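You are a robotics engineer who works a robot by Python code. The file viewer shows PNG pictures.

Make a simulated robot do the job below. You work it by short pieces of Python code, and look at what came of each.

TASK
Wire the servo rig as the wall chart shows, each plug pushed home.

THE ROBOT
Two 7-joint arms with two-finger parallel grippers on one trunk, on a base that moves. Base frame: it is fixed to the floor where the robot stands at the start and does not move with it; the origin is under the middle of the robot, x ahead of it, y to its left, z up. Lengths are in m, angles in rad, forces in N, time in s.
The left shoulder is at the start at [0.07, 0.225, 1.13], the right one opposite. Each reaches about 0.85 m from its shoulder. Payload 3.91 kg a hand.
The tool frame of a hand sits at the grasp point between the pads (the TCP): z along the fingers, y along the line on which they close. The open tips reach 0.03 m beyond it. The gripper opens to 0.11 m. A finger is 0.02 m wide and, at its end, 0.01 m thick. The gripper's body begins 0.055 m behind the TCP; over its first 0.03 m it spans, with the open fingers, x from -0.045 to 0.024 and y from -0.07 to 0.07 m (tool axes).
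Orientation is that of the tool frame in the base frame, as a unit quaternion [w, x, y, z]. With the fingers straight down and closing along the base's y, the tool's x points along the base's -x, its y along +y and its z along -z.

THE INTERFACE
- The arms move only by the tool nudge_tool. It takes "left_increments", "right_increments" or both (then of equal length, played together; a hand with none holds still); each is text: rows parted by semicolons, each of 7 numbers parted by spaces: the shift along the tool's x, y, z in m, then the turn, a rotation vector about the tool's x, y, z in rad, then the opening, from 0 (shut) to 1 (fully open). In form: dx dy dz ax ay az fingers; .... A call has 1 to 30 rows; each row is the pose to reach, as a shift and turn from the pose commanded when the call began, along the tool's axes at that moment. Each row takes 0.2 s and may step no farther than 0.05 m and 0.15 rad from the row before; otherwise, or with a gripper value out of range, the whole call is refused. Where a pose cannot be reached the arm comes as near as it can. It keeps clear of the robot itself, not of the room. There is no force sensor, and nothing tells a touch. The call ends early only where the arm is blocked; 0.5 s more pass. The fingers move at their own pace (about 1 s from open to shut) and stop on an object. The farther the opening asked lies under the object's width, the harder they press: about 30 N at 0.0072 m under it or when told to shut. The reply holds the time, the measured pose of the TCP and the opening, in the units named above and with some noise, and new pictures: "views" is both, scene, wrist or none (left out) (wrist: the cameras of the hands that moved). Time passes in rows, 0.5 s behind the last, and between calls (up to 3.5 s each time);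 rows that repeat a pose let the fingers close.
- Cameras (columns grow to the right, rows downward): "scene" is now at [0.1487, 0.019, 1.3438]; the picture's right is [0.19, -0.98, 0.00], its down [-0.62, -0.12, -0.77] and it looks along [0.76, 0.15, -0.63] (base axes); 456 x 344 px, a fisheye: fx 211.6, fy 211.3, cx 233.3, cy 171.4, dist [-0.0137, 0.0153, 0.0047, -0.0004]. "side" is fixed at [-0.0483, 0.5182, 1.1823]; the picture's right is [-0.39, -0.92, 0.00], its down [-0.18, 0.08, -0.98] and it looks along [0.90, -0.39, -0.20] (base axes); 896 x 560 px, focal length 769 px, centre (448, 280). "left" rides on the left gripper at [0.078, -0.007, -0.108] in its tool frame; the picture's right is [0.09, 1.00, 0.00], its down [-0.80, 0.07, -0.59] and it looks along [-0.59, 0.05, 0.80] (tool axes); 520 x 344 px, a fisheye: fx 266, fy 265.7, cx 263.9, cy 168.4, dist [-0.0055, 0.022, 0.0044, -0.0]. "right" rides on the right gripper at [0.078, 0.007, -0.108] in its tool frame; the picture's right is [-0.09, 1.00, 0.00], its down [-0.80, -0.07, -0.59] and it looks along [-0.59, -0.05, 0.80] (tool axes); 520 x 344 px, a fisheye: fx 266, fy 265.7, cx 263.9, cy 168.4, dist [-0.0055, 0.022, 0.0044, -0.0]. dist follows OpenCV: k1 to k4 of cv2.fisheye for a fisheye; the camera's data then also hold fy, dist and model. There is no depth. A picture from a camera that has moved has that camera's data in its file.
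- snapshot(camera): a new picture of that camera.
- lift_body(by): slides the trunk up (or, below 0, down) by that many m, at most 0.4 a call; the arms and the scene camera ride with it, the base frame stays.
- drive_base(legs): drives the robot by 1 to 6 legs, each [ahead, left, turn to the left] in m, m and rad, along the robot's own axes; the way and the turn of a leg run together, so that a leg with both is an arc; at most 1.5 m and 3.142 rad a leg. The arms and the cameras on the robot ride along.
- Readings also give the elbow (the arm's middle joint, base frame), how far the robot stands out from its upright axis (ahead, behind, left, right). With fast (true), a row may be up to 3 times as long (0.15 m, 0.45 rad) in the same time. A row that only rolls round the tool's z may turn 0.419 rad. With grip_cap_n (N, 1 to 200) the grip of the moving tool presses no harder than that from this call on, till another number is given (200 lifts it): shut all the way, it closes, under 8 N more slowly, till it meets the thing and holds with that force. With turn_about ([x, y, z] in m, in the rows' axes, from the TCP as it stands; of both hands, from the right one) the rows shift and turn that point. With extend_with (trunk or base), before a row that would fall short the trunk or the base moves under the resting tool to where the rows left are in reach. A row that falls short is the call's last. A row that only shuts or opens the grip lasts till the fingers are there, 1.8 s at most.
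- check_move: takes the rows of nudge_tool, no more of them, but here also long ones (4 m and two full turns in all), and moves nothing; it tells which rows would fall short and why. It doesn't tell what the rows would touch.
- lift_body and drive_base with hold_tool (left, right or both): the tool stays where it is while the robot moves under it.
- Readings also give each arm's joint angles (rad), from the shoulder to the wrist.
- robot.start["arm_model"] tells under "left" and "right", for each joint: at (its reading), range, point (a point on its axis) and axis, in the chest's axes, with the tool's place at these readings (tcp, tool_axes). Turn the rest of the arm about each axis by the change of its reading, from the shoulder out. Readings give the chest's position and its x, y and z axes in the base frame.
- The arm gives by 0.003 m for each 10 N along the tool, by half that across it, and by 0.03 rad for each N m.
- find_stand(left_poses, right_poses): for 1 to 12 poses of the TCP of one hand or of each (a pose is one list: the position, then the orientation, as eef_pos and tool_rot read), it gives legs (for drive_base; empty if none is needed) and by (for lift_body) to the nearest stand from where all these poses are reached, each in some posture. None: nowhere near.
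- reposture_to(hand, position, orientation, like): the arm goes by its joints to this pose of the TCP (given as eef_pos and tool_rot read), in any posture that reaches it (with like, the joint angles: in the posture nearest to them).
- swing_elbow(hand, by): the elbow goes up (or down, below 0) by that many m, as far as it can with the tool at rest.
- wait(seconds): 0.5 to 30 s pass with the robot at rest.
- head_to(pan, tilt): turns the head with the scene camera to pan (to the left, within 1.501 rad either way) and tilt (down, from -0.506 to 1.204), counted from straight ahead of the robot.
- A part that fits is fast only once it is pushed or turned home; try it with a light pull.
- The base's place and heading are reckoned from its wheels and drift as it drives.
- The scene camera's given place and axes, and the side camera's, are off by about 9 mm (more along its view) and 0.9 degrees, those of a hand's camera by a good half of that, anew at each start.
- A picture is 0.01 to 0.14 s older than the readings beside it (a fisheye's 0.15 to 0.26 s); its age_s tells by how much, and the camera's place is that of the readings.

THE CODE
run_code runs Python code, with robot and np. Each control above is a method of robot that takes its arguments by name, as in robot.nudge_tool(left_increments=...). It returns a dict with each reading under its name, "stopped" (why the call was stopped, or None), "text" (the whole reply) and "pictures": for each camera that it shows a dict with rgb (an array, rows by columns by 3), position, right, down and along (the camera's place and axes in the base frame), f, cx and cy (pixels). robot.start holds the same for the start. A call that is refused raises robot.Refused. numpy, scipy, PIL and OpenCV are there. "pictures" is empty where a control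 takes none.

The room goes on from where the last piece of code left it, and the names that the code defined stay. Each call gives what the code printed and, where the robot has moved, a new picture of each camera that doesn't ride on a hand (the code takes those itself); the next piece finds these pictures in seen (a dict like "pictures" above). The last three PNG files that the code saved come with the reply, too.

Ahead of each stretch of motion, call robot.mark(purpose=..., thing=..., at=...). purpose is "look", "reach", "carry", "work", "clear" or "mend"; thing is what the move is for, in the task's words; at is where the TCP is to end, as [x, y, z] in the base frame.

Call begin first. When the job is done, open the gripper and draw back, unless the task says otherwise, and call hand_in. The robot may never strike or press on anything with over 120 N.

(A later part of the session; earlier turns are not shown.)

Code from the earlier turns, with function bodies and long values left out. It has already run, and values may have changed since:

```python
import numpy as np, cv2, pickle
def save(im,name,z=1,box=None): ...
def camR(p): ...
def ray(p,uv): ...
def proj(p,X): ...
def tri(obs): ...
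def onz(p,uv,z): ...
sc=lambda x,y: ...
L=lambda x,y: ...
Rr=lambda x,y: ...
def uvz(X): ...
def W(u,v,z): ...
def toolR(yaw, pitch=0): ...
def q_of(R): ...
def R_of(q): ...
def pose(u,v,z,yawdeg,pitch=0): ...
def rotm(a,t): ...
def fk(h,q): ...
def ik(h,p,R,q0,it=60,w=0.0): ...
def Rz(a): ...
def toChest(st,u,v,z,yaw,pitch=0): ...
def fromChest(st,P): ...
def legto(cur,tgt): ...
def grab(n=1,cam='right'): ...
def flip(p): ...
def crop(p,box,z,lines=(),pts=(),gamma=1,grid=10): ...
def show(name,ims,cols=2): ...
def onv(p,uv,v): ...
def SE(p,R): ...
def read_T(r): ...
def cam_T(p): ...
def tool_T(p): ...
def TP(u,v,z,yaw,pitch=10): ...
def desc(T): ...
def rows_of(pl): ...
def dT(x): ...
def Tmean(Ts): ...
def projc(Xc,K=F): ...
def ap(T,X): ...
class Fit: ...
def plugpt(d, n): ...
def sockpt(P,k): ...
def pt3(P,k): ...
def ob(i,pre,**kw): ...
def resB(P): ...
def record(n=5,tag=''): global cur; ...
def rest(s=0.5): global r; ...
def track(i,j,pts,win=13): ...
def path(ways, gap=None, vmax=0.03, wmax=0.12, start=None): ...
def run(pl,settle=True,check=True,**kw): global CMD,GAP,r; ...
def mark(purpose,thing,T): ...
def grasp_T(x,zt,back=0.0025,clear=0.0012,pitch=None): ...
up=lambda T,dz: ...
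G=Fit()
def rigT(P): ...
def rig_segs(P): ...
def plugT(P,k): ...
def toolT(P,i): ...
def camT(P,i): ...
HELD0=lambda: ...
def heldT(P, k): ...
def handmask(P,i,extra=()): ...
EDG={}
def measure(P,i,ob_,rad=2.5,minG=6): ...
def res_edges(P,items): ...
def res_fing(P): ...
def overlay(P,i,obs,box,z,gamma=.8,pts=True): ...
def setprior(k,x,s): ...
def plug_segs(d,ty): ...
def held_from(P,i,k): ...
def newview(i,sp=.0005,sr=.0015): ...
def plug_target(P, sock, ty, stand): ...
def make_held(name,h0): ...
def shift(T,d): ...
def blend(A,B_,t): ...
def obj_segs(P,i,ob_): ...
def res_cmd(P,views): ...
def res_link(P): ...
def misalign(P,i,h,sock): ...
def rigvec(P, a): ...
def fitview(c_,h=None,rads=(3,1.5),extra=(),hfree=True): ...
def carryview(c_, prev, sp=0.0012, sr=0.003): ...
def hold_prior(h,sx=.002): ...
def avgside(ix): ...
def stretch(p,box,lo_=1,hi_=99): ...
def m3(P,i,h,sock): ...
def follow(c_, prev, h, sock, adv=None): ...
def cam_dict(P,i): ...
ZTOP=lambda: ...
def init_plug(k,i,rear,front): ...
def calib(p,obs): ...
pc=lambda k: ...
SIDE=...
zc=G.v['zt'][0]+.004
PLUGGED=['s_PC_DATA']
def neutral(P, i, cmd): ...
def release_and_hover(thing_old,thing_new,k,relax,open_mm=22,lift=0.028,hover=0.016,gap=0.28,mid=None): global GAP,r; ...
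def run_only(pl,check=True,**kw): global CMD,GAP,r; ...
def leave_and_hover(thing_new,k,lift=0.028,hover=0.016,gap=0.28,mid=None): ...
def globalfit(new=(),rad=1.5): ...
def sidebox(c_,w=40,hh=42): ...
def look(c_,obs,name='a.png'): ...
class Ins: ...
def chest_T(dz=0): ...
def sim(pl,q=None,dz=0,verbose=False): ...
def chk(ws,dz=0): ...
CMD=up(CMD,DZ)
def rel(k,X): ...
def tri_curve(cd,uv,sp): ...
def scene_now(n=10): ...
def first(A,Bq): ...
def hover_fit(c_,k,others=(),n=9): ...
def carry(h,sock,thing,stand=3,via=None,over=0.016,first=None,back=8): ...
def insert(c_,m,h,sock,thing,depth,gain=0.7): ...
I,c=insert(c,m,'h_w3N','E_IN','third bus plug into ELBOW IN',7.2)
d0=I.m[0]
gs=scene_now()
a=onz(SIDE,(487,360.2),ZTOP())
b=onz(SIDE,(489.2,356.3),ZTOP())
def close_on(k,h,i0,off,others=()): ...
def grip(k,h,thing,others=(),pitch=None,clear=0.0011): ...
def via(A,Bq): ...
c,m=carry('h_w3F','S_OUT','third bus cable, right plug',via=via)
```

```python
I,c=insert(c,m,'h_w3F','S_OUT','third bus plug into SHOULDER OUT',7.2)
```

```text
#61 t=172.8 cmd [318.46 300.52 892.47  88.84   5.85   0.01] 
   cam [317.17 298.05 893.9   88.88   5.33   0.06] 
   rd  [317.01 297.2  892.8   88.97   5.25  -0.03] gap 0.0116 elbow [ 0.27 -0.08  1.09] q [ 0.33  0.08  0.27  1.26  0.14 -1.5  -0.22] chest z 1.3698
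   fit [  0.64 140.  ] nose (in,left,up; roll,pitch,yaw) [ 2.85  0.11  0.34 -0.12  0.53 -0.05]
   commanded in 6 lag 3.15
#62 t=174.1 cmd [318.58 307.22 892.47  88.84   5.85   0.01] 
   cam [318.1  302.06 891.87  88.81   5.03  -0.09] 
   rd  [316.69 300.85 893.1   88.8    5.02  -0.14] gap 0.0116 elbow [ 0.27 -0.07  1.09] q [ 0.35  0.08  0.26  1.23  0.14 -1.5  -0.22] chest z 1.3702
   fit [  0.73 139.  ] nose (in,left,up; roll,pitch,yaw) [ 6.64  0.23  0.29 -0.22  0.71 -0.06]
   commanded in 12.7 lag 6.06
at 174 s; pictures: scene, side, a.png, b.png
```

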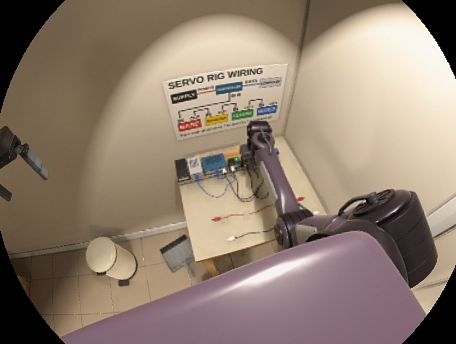

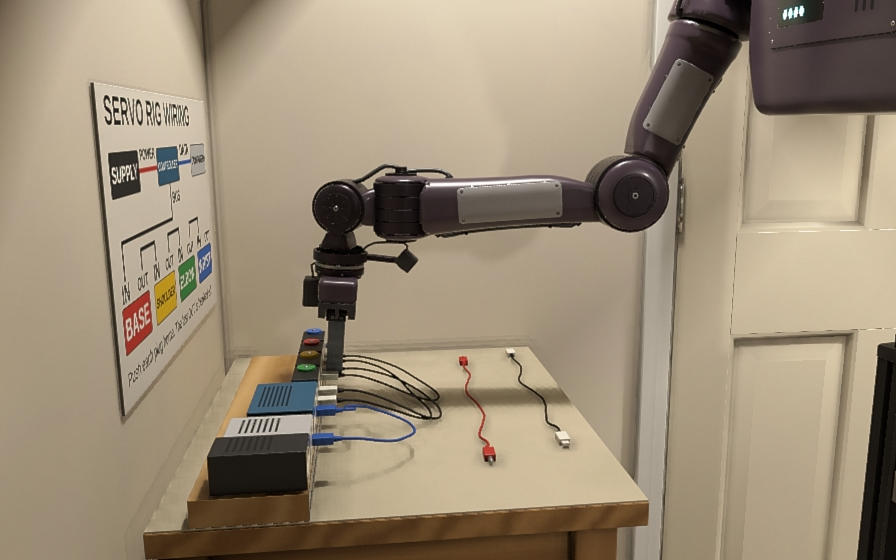

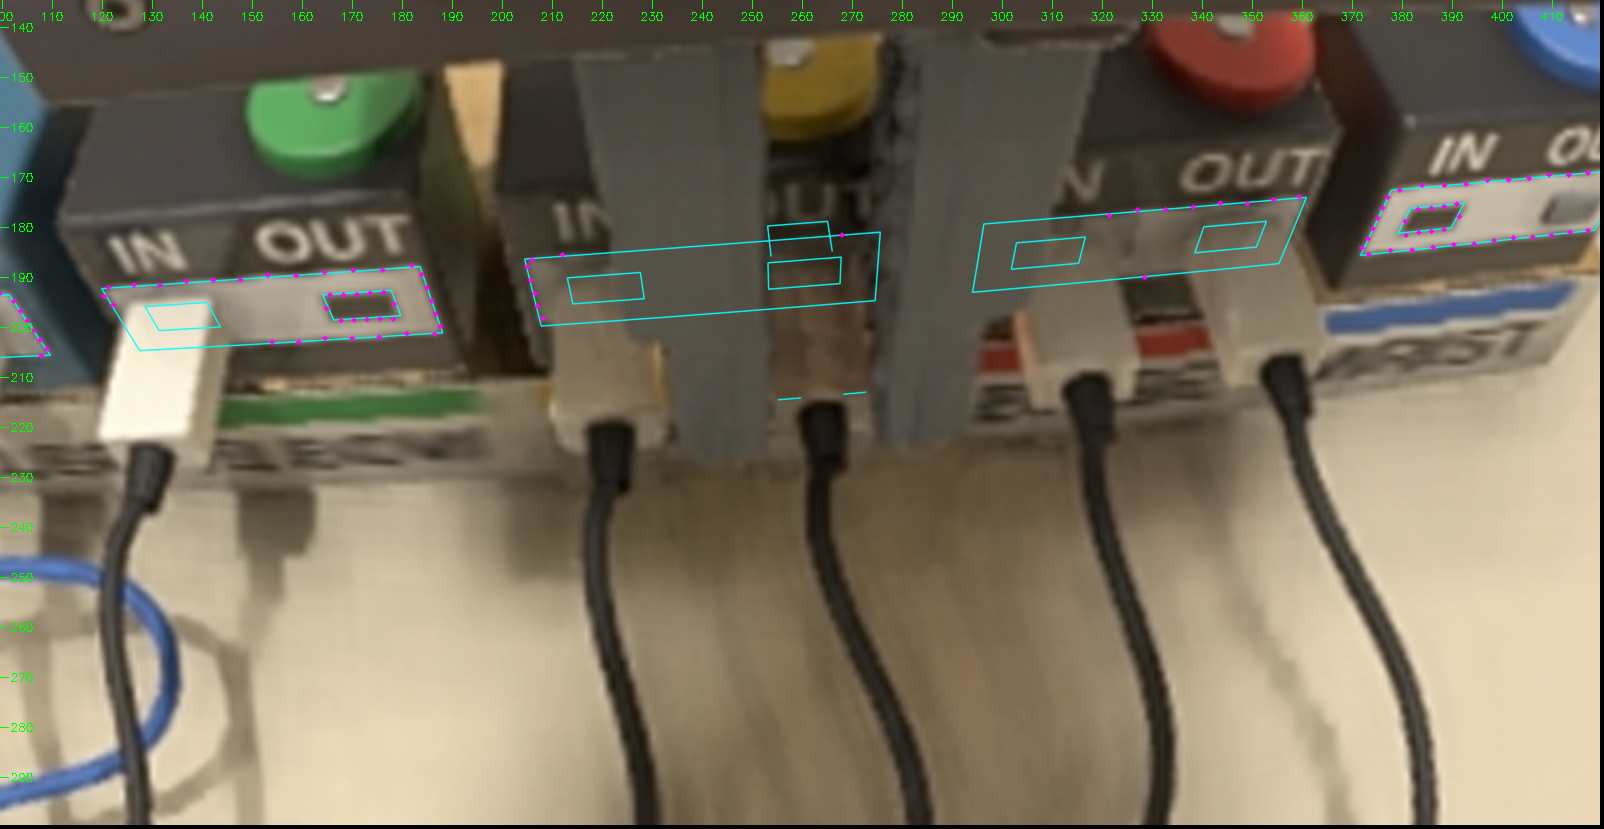

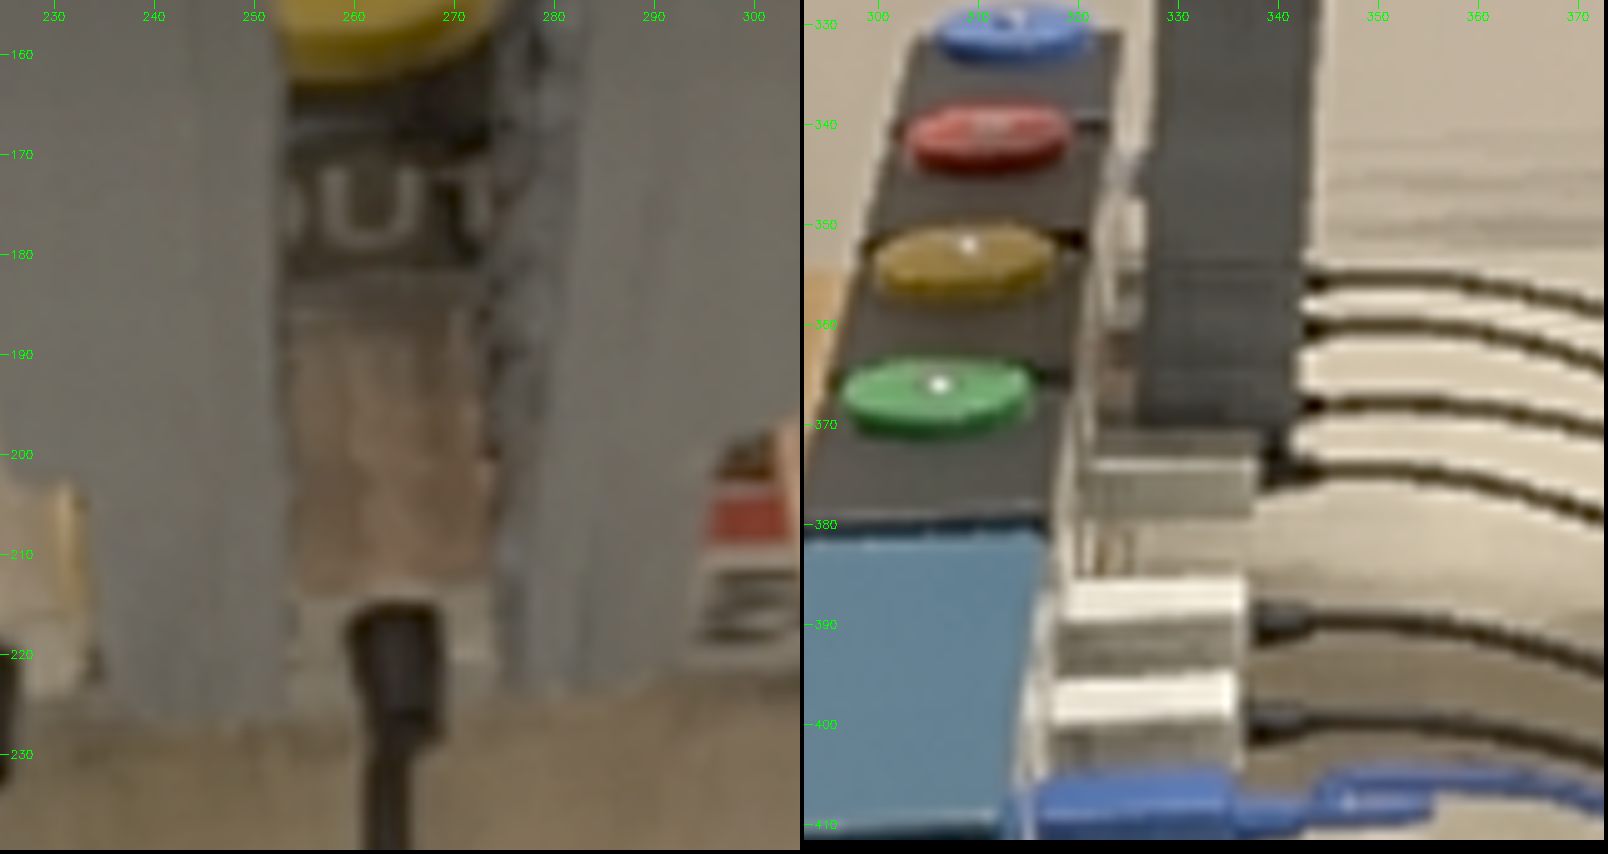

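```python
d0=I.m[0]; c=I.go([9,d0-1.2],adv=0); print(d0,I.m[0])
gs=scene_now()
print('w4N',G.v['w4N'],'w4F',G.v.get('w4F'),'redN',G.v['redN'], PLUGGED)
print('side w4N',onz(SIDE,(562,436),ZTOP()),'w4F',onz(SIDE,(511,352),ZTOP()))
show('a.png',[crop(gs,(200,190,290,260),9),crop(c['side'],(470,400,590,480),7)],2)
```

```text
#63 t=175.2 cmd [318.45 299.96 892.47  88.84   5.85   0.01] 
   cam [317.9  301.54 892.82  88.74   5.84  -0.19] 
   rd  [316.58 300.51 892.8   88.79   5.78  -0.27] gap 0.0116 elbow [ 0.27 -0.08  1.1 ] q [ 0.33  0.08  0.27  1.26  0.14 -1.5  -0.22] chest z 1.3702
   fit [  0.7 140. ] nose (in,left,up; roll,pitch,yaw) [ 6.66  0.22  0.34 -0.29 -0.06 -0.18]
   commanded in 5.4399999999999995 lag -1.22
6.64 6.66
w4N [0.1432 0.0408 3.1033] w4F [ 0.4892  0.0277 -0.0244] redN [0.1125 0.1327 3.081 ] ['s_PC_DATA', 's_C_DATA', 's_C_BUS', 's_B_IN', 's_B_OUT', 's_S_IN', 's_E_IN']
side w4N [0.1366 0.0426 0.8272] w4F [0.4764 0.0283 0.8272]
at 175 s; pictures: scene, side, a.png
```

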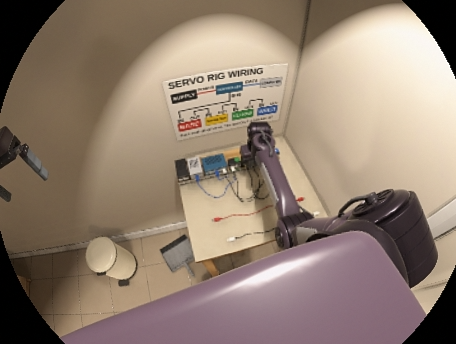

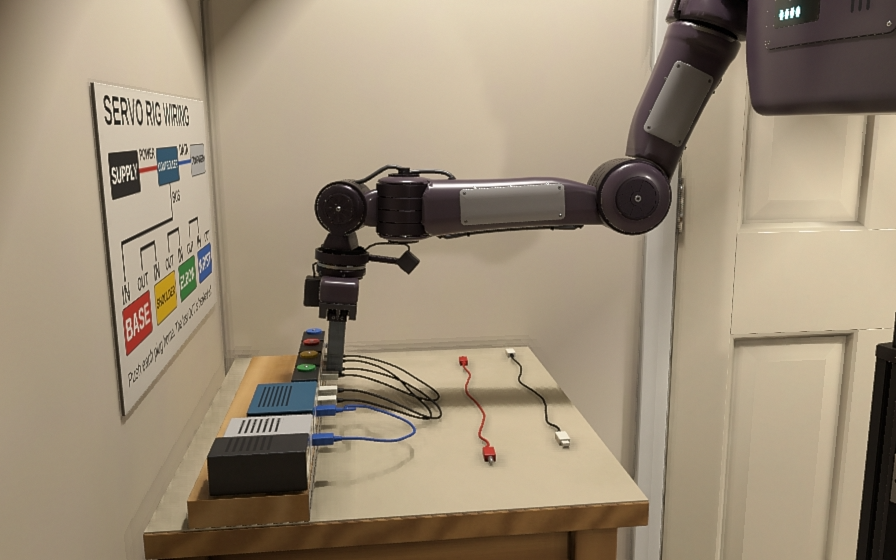

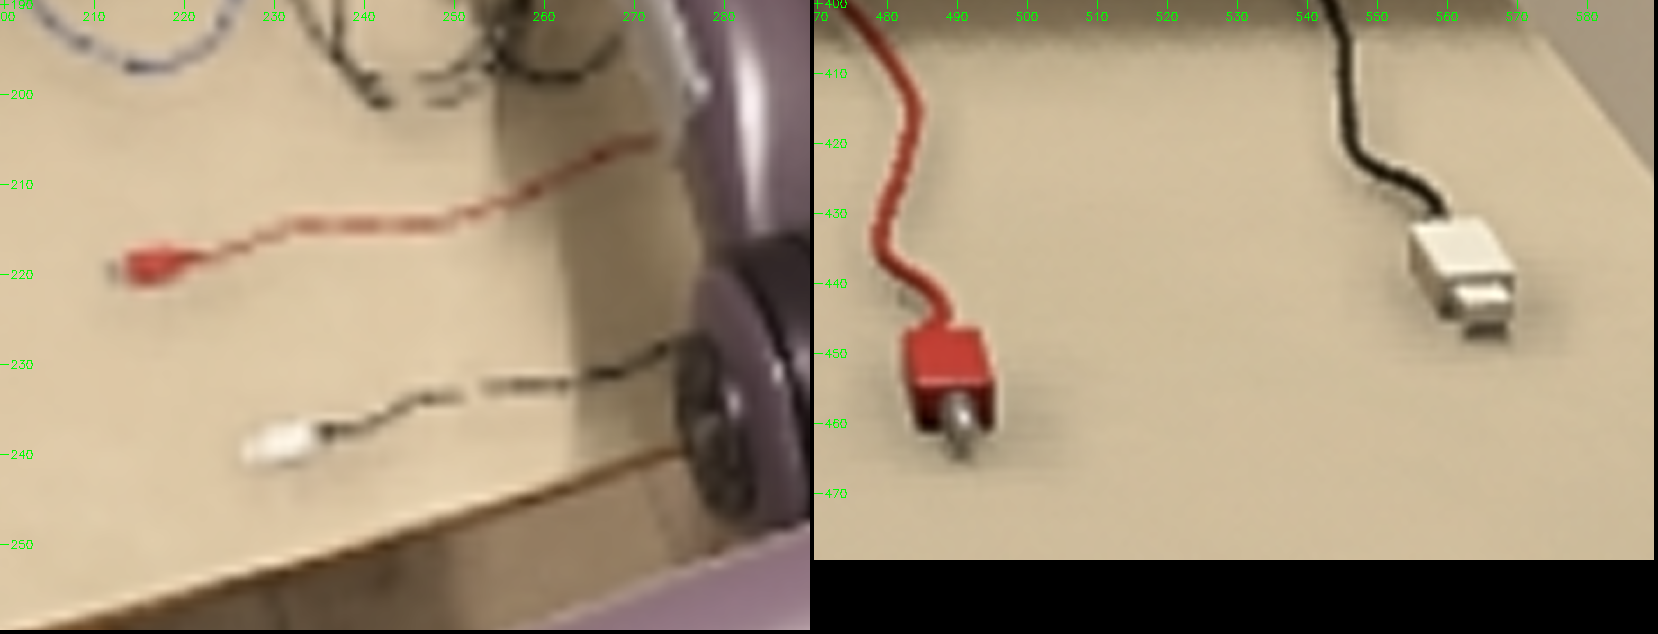

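```python
G.add('w4Nb',list(G.v['w4N'].copy()),[.004,.003,.3])
I.release(16.5)
c=leave_and_hover('fourth bus cable, first plug','w4Nb',hover=0.016,gap=0.25,mid=0.895); hover_fit(c,'w4Nb',others=['redN'])
```

```text
gap 0.0166
#64 t=180.2 cmd [149.3   41.28 867.07 177.81   6.    -0.  ] 
   cam [147.59  41.59 867.9  177.86   6.11   0.2 ] 
   rd  [147.06  39.32 868.3  177.79   6.13   0.17] gap 0.0279 elbow [ 0.26 -0.3   1.09] q [-0.42 -0.08 -0.    1.95 -0.49 -1.51 -0.89] chest z 1.3697
   view [0, 25] tool [147.08  40.41 868.09 177.84   6.13   0.19] plug [142.74  40.6 ] 178.0 n 36 rms 0.95
at 180 s; pictures: scene, side, a.png, b.png
```

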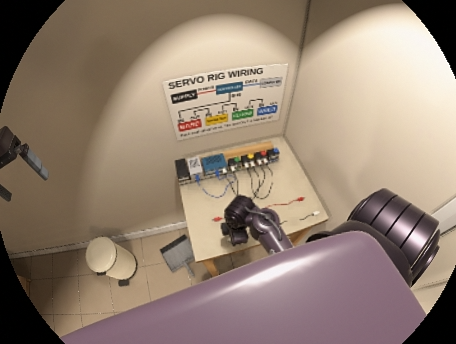

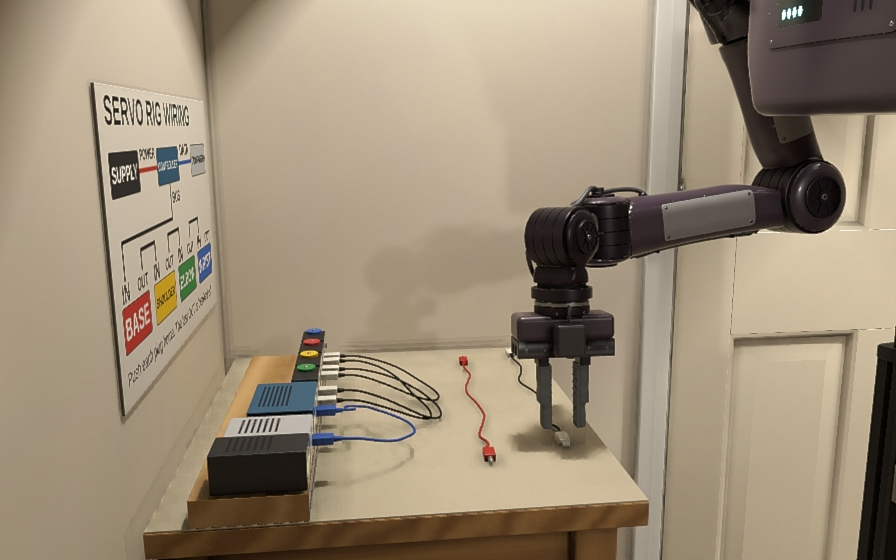

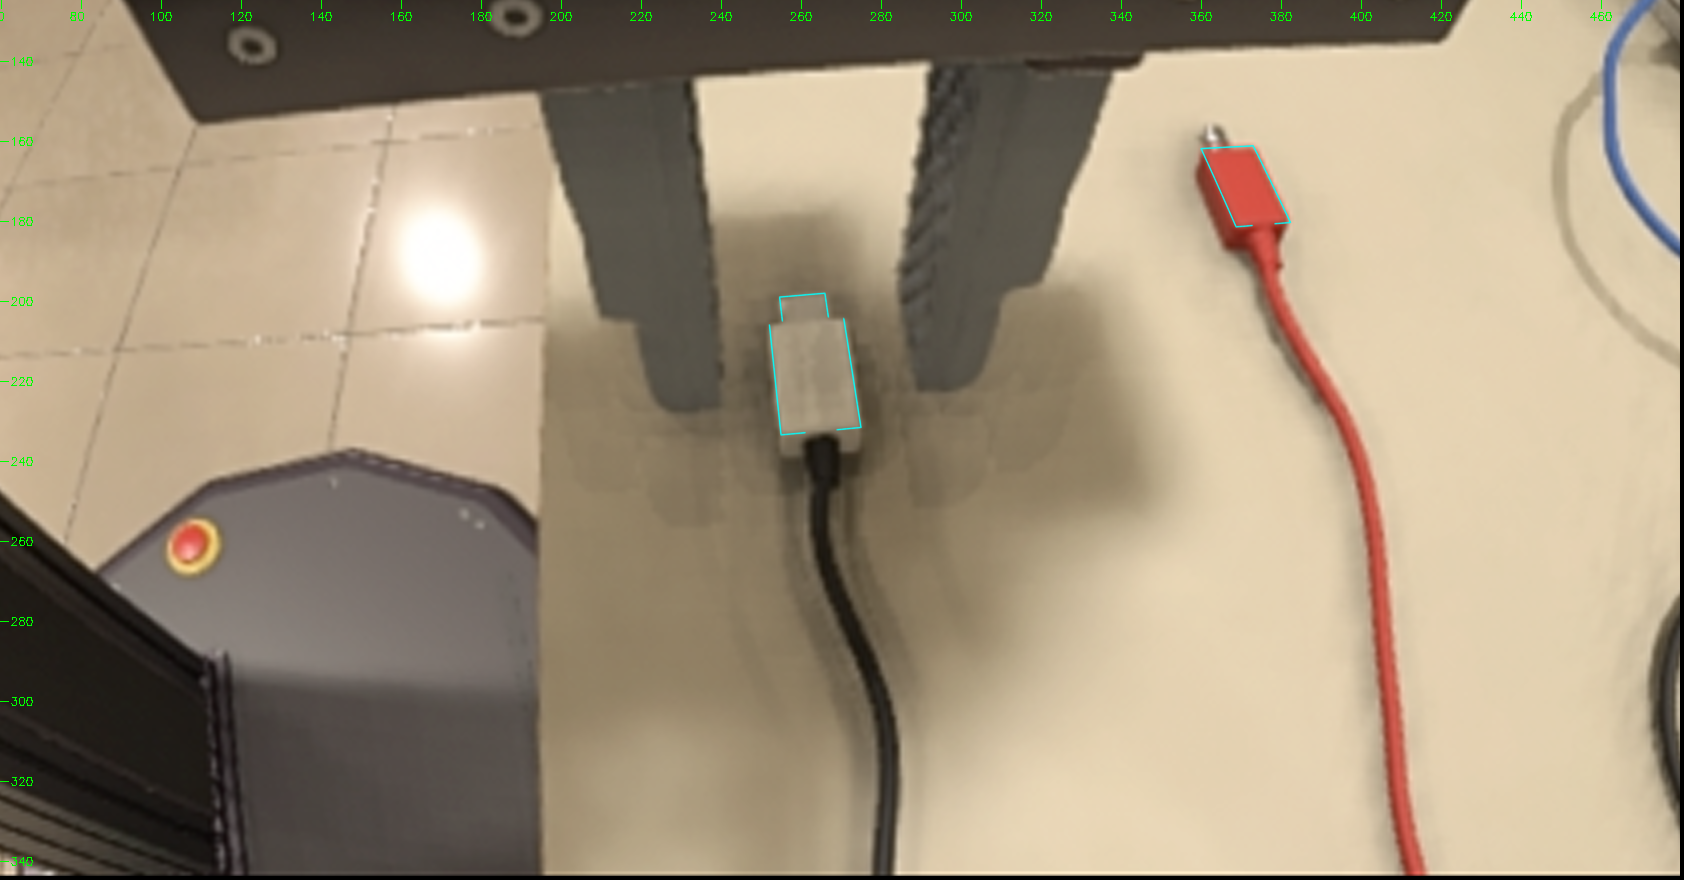

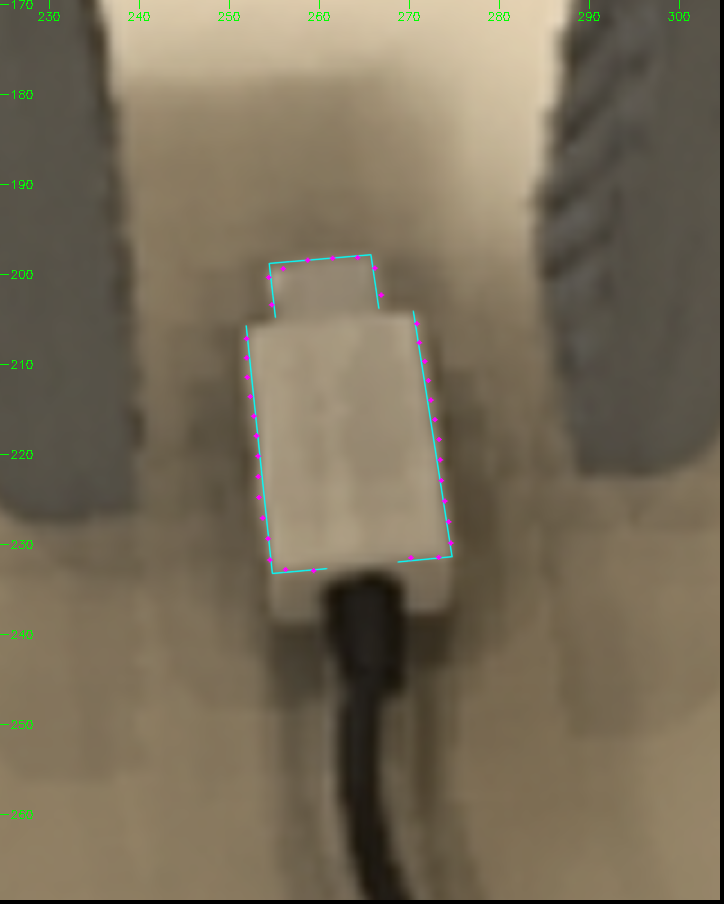

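```python
c=grip('w4Nb','h_w4N','fourth bus cable, first plug',others=['redN'])
```

```text
#65 t=182.7 cmd [149.7   41.29 850.56 178.01   6.     0.  ] 
   cam [148.69  41.5  852.09 177.76   6.05   0.26] 
   rd  [147.25  40.83 851.   177.79   6.     0.26] gap 0.012 elbow [ 0.27 -0.3   1.09] q [-0.4  -0.05 -0.02  1.9  -0.48 -1.46 -0.87] chest z 1.3697
   tool [147.76  41.18 851.87 177.78   6.04   0.24] n 27 plug in tool [-1.95  0.66 28.97 -4.15  0.71  4.03]
   held [-1.88  0.34 28.98 -0.2   3.15  3.84]
at 183 s; pictures: scene, side, c.png
```

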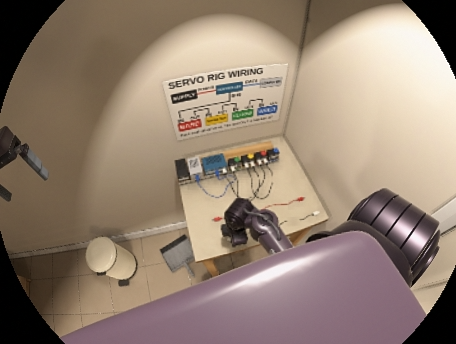

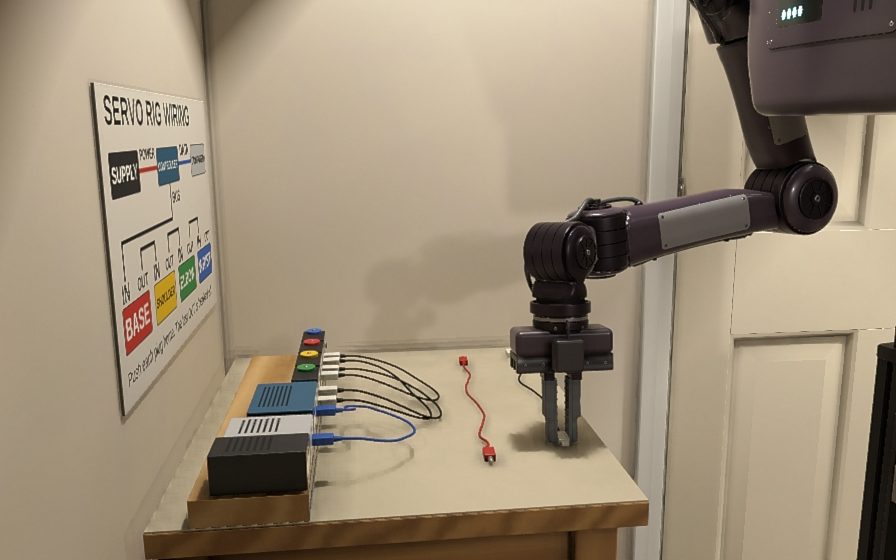

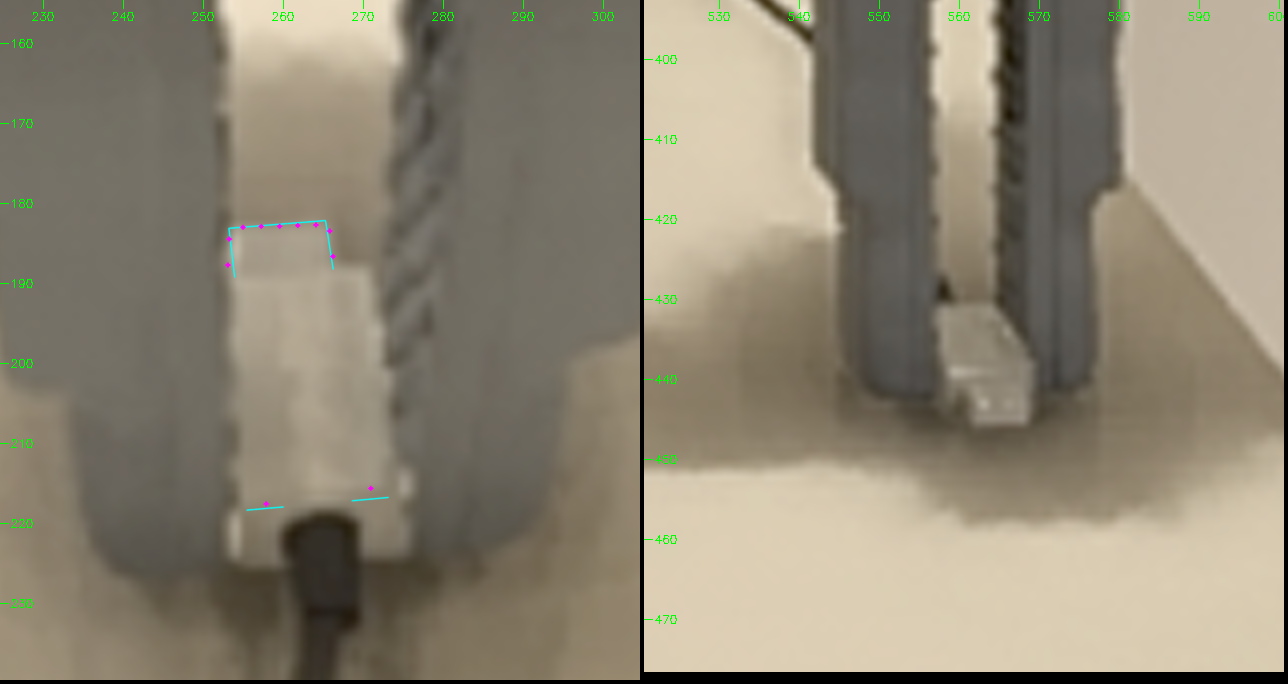

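```python
def via(A,Bq):
    w=blend(A,Bq,.88); w[:3,3]=[Bq[0,3]-.004,0.250,Bq[2,3]+0.018]; return [w]
c,m=carry('h_w4N','E_OUT','fourth bus plug to ELBOW OUT',via=via); look(c,['rig','h_w4N'])
```

```text
#66 t=187.3 cmd [260.13 295.   892.82  88.73   6.18   0.01] 
   cam [257.75 295.66 892.62  88.72   6.43  -0.09] 
   rd  [257.91 295.45 892.5   88.71   6.33  -0.1 ] gap 0.012 elbow [ 0.26 -0.09  1.09] q [ 0.3   0.04  0.14  1.31  0.15 -1.5  -0.09] chest z 1.3696
   fit [  0.7 141. ] held [-1.84  0.39 28.99 -0.29  3.32  4.38] 
   nose (in,left,up; roll,pitch,yaw) [-2.28  0.46 -0.29 -0.15 -0.18 -0.11]
at 187 s; pictures: scene, side, a.png, b.png
```

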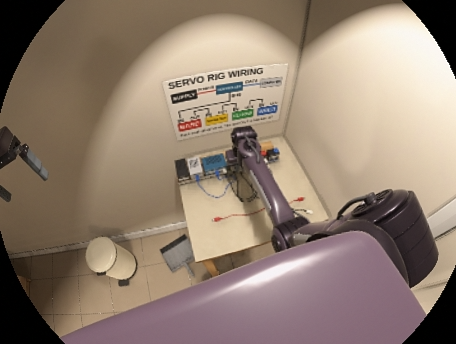

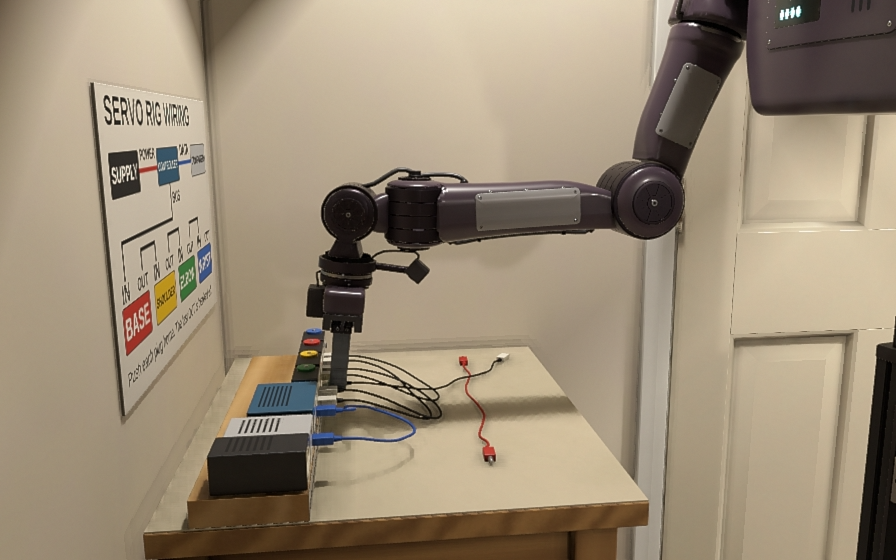

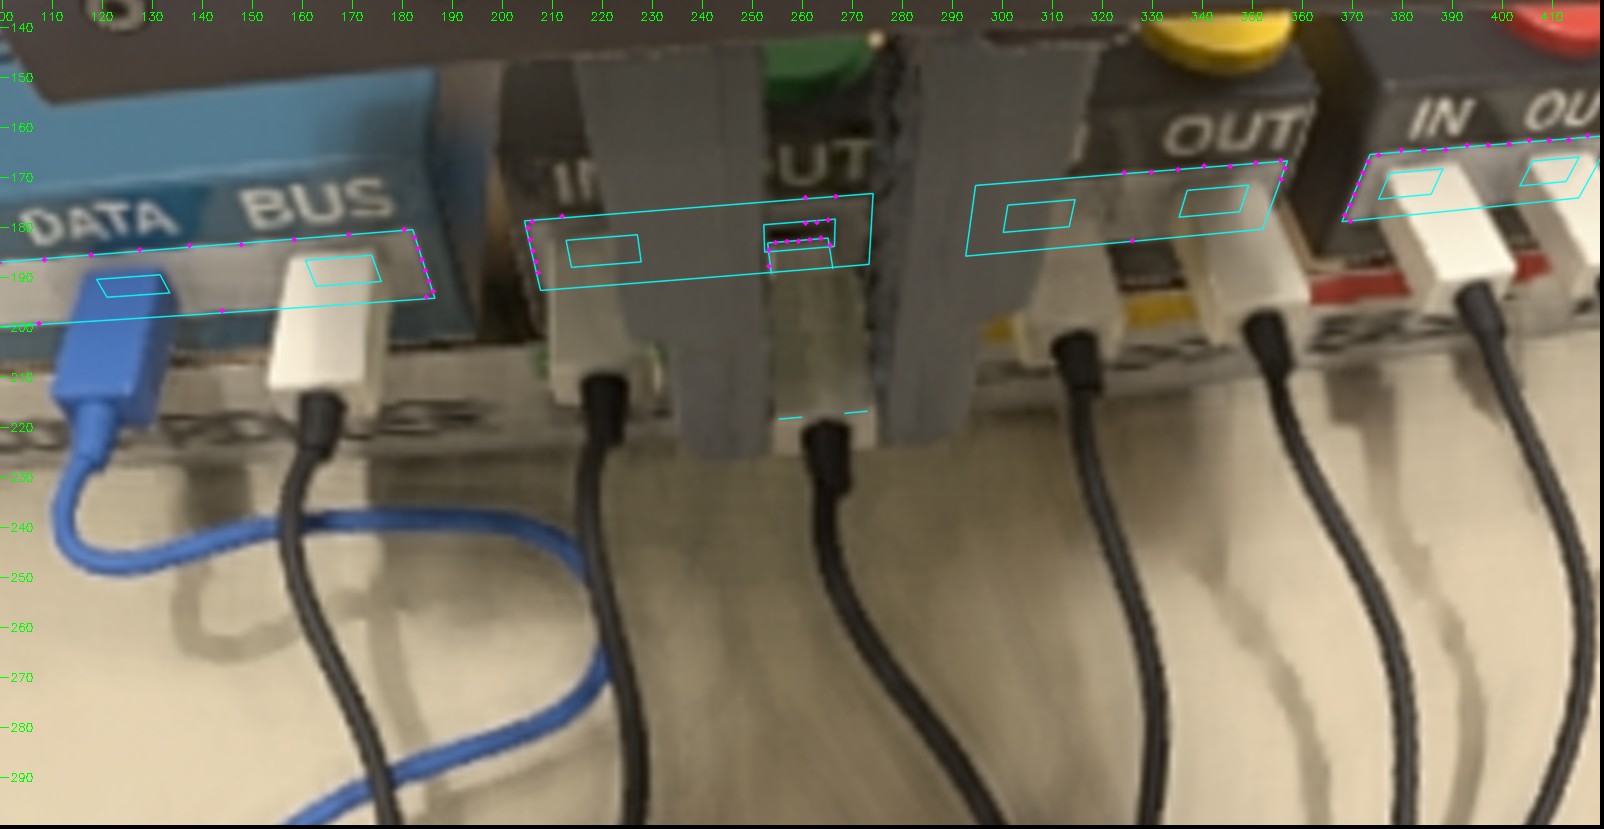

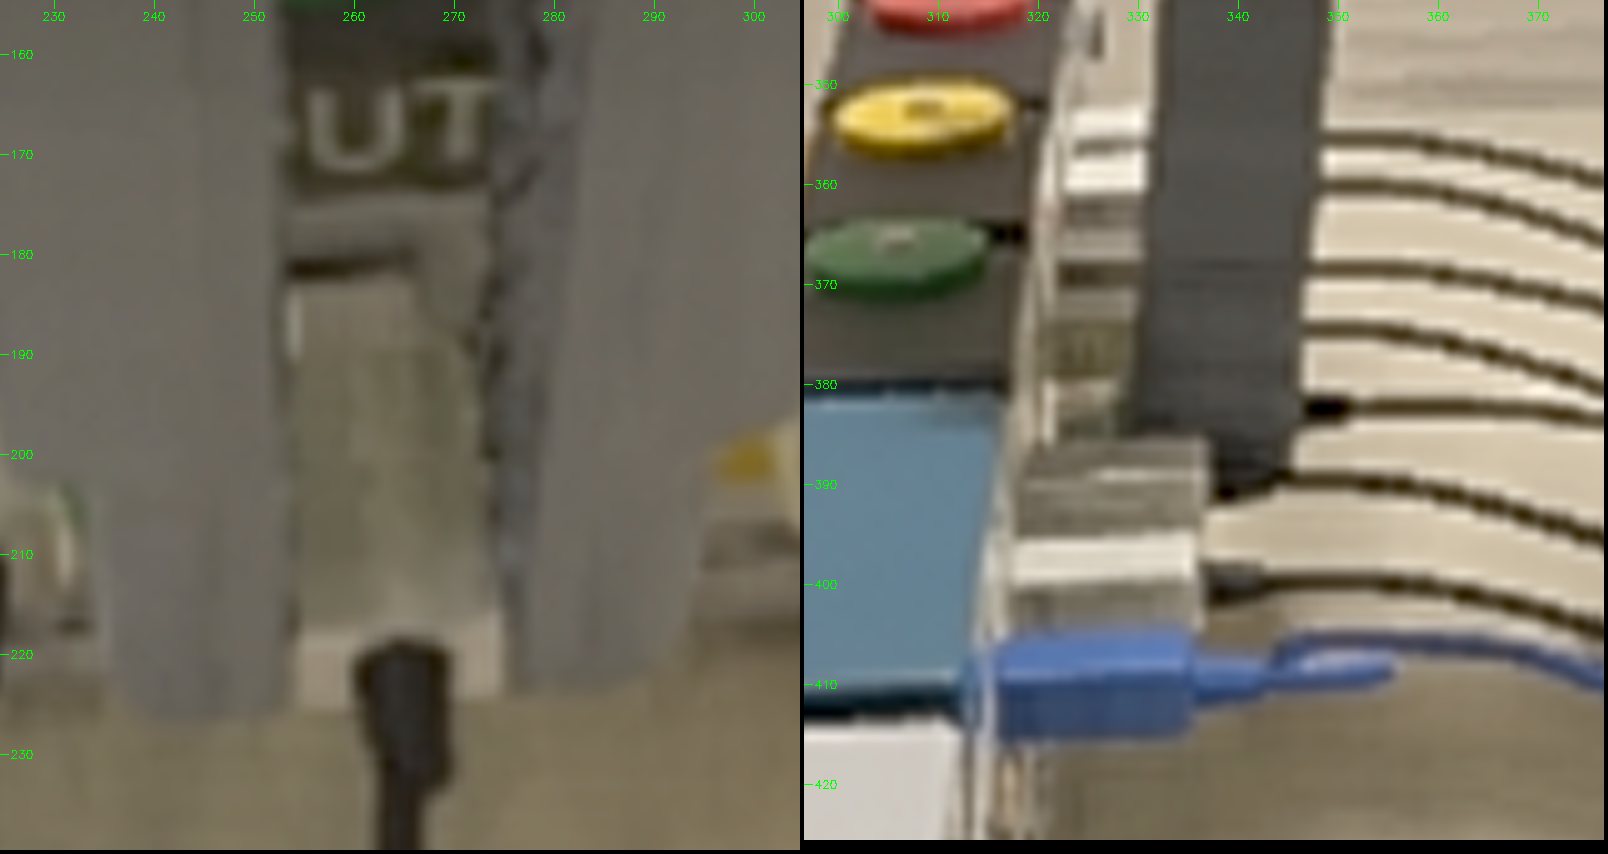

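```python
I,c=insert(c,m,'h_w4N','E_OUT','fourth bus plug into ELBOW OUT',7.2)
```

```text
#67 t=189.0 cmd [260.54 303.28 892.99  88.73   6.18   0.01] 
   cam [257.99 300.16 892.84  88.58   5.99  -0.13] 
   rd  [258.33 299.42 893.    88.55   5.92  -0.08] gap 0.012 elbow [ 0.26 -0.09  1.09] q [ 0.33  0.04  0.14  1.27  0.15 -1.49 -0.09] chest z 1.369
   fit [  0.7 129. ] nose (in,left,up; roll,pitch,yaw) [ 2.42  0.77 -0.5  -0.19  0.24 -0.14]
   commanded in 6 lag 3.58
#68 t=190.6 cmd [260.66 309.98 892.99  88.73   6.18   0.01] 
   cam [258.9  305.06 892.51  88.84   5.47   0.19] 
   rd  [257.98 303.9  892.6   88.82   5.45   0.25] gap 0.012 elbow [ 0.26 -0.07  1.1 ] q [ 0.35  0.04  0.15  1.23  0.14 -1.49 -0.09] chest z 1.3707
   fit [  0.75 129.  ] nose (in,left,up; roll,pitch,yaw) [ 7.42  0.65 -0.6   0.15  0.73  0.14]
   commanded in 12.7 lag 5.28
at 191 s; pictures: scene, side, a.png, b.png
```

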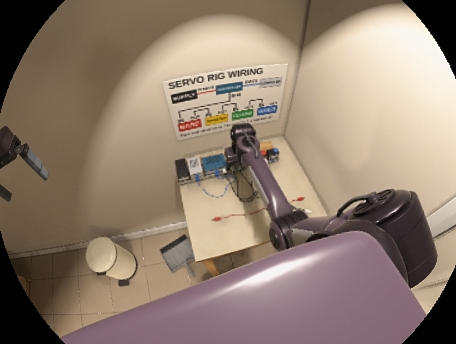

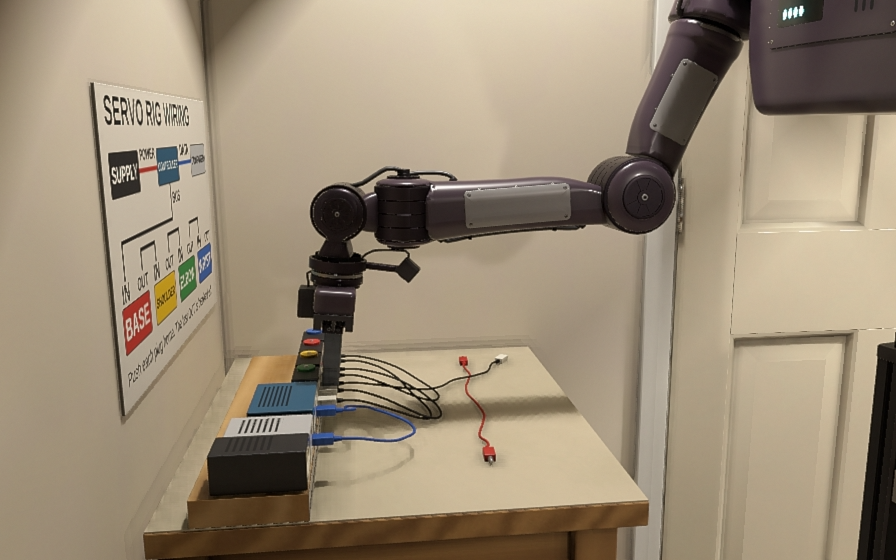

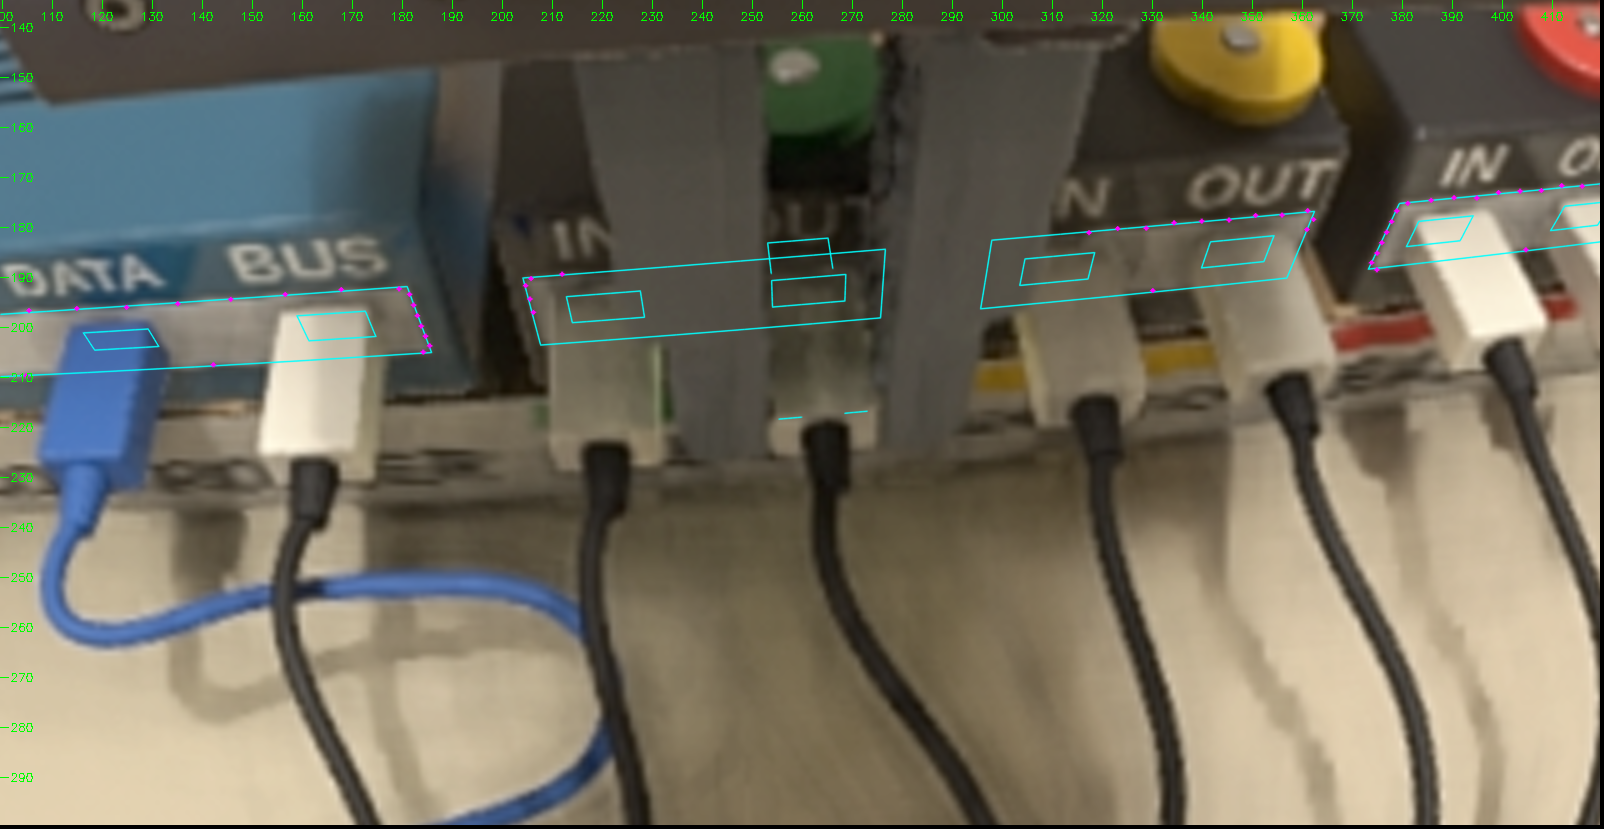

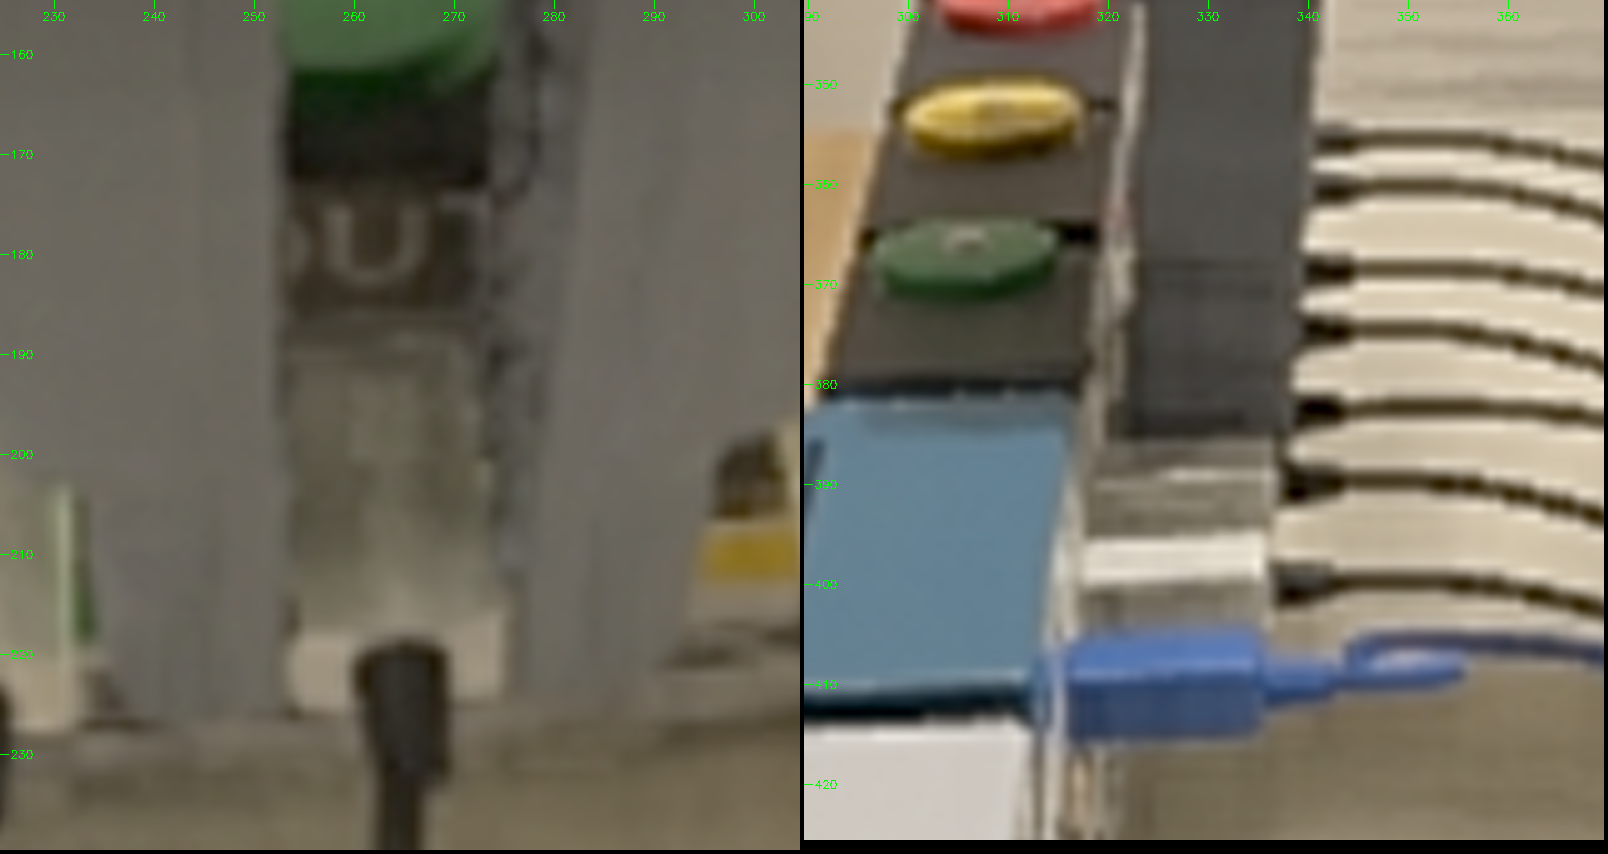

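```python
d0=I.m[0]; c=I.go([9,d0-1.2],adv=0); print(d0,I.m[0])
gs=scene_now()
show('a.png',[crop(gs,(280,185,330,230),16),crop(c['side'],(450,335,520,385),13)],2)
```

```text
#69 t=191.8 cmd [260.54 303.5  892.99  88.73   6.18   0.01] 
   cam [259.59 305.85 892.16  88.7    6.22   0.19] 
   rd  [257.9  303.46 892.3   88.73   6.28   0.22] gap 0.012 elbow [ 0.26 -0.08  1.1 ] q [ 0.33  0.04  0.15  1.27  0.14 -1.49 -0.09] chest z 1.3691
   fit [  0.74 129.  ] nose (in,left,up; roll,pitch,yaw) [ 7.44  0.67 -0.51  0.14 -0.11 -0.01]
   commanded in 6.22 lag -1.22
7.42 7.44
at 192 s; pictures: scene, side, a.png
```

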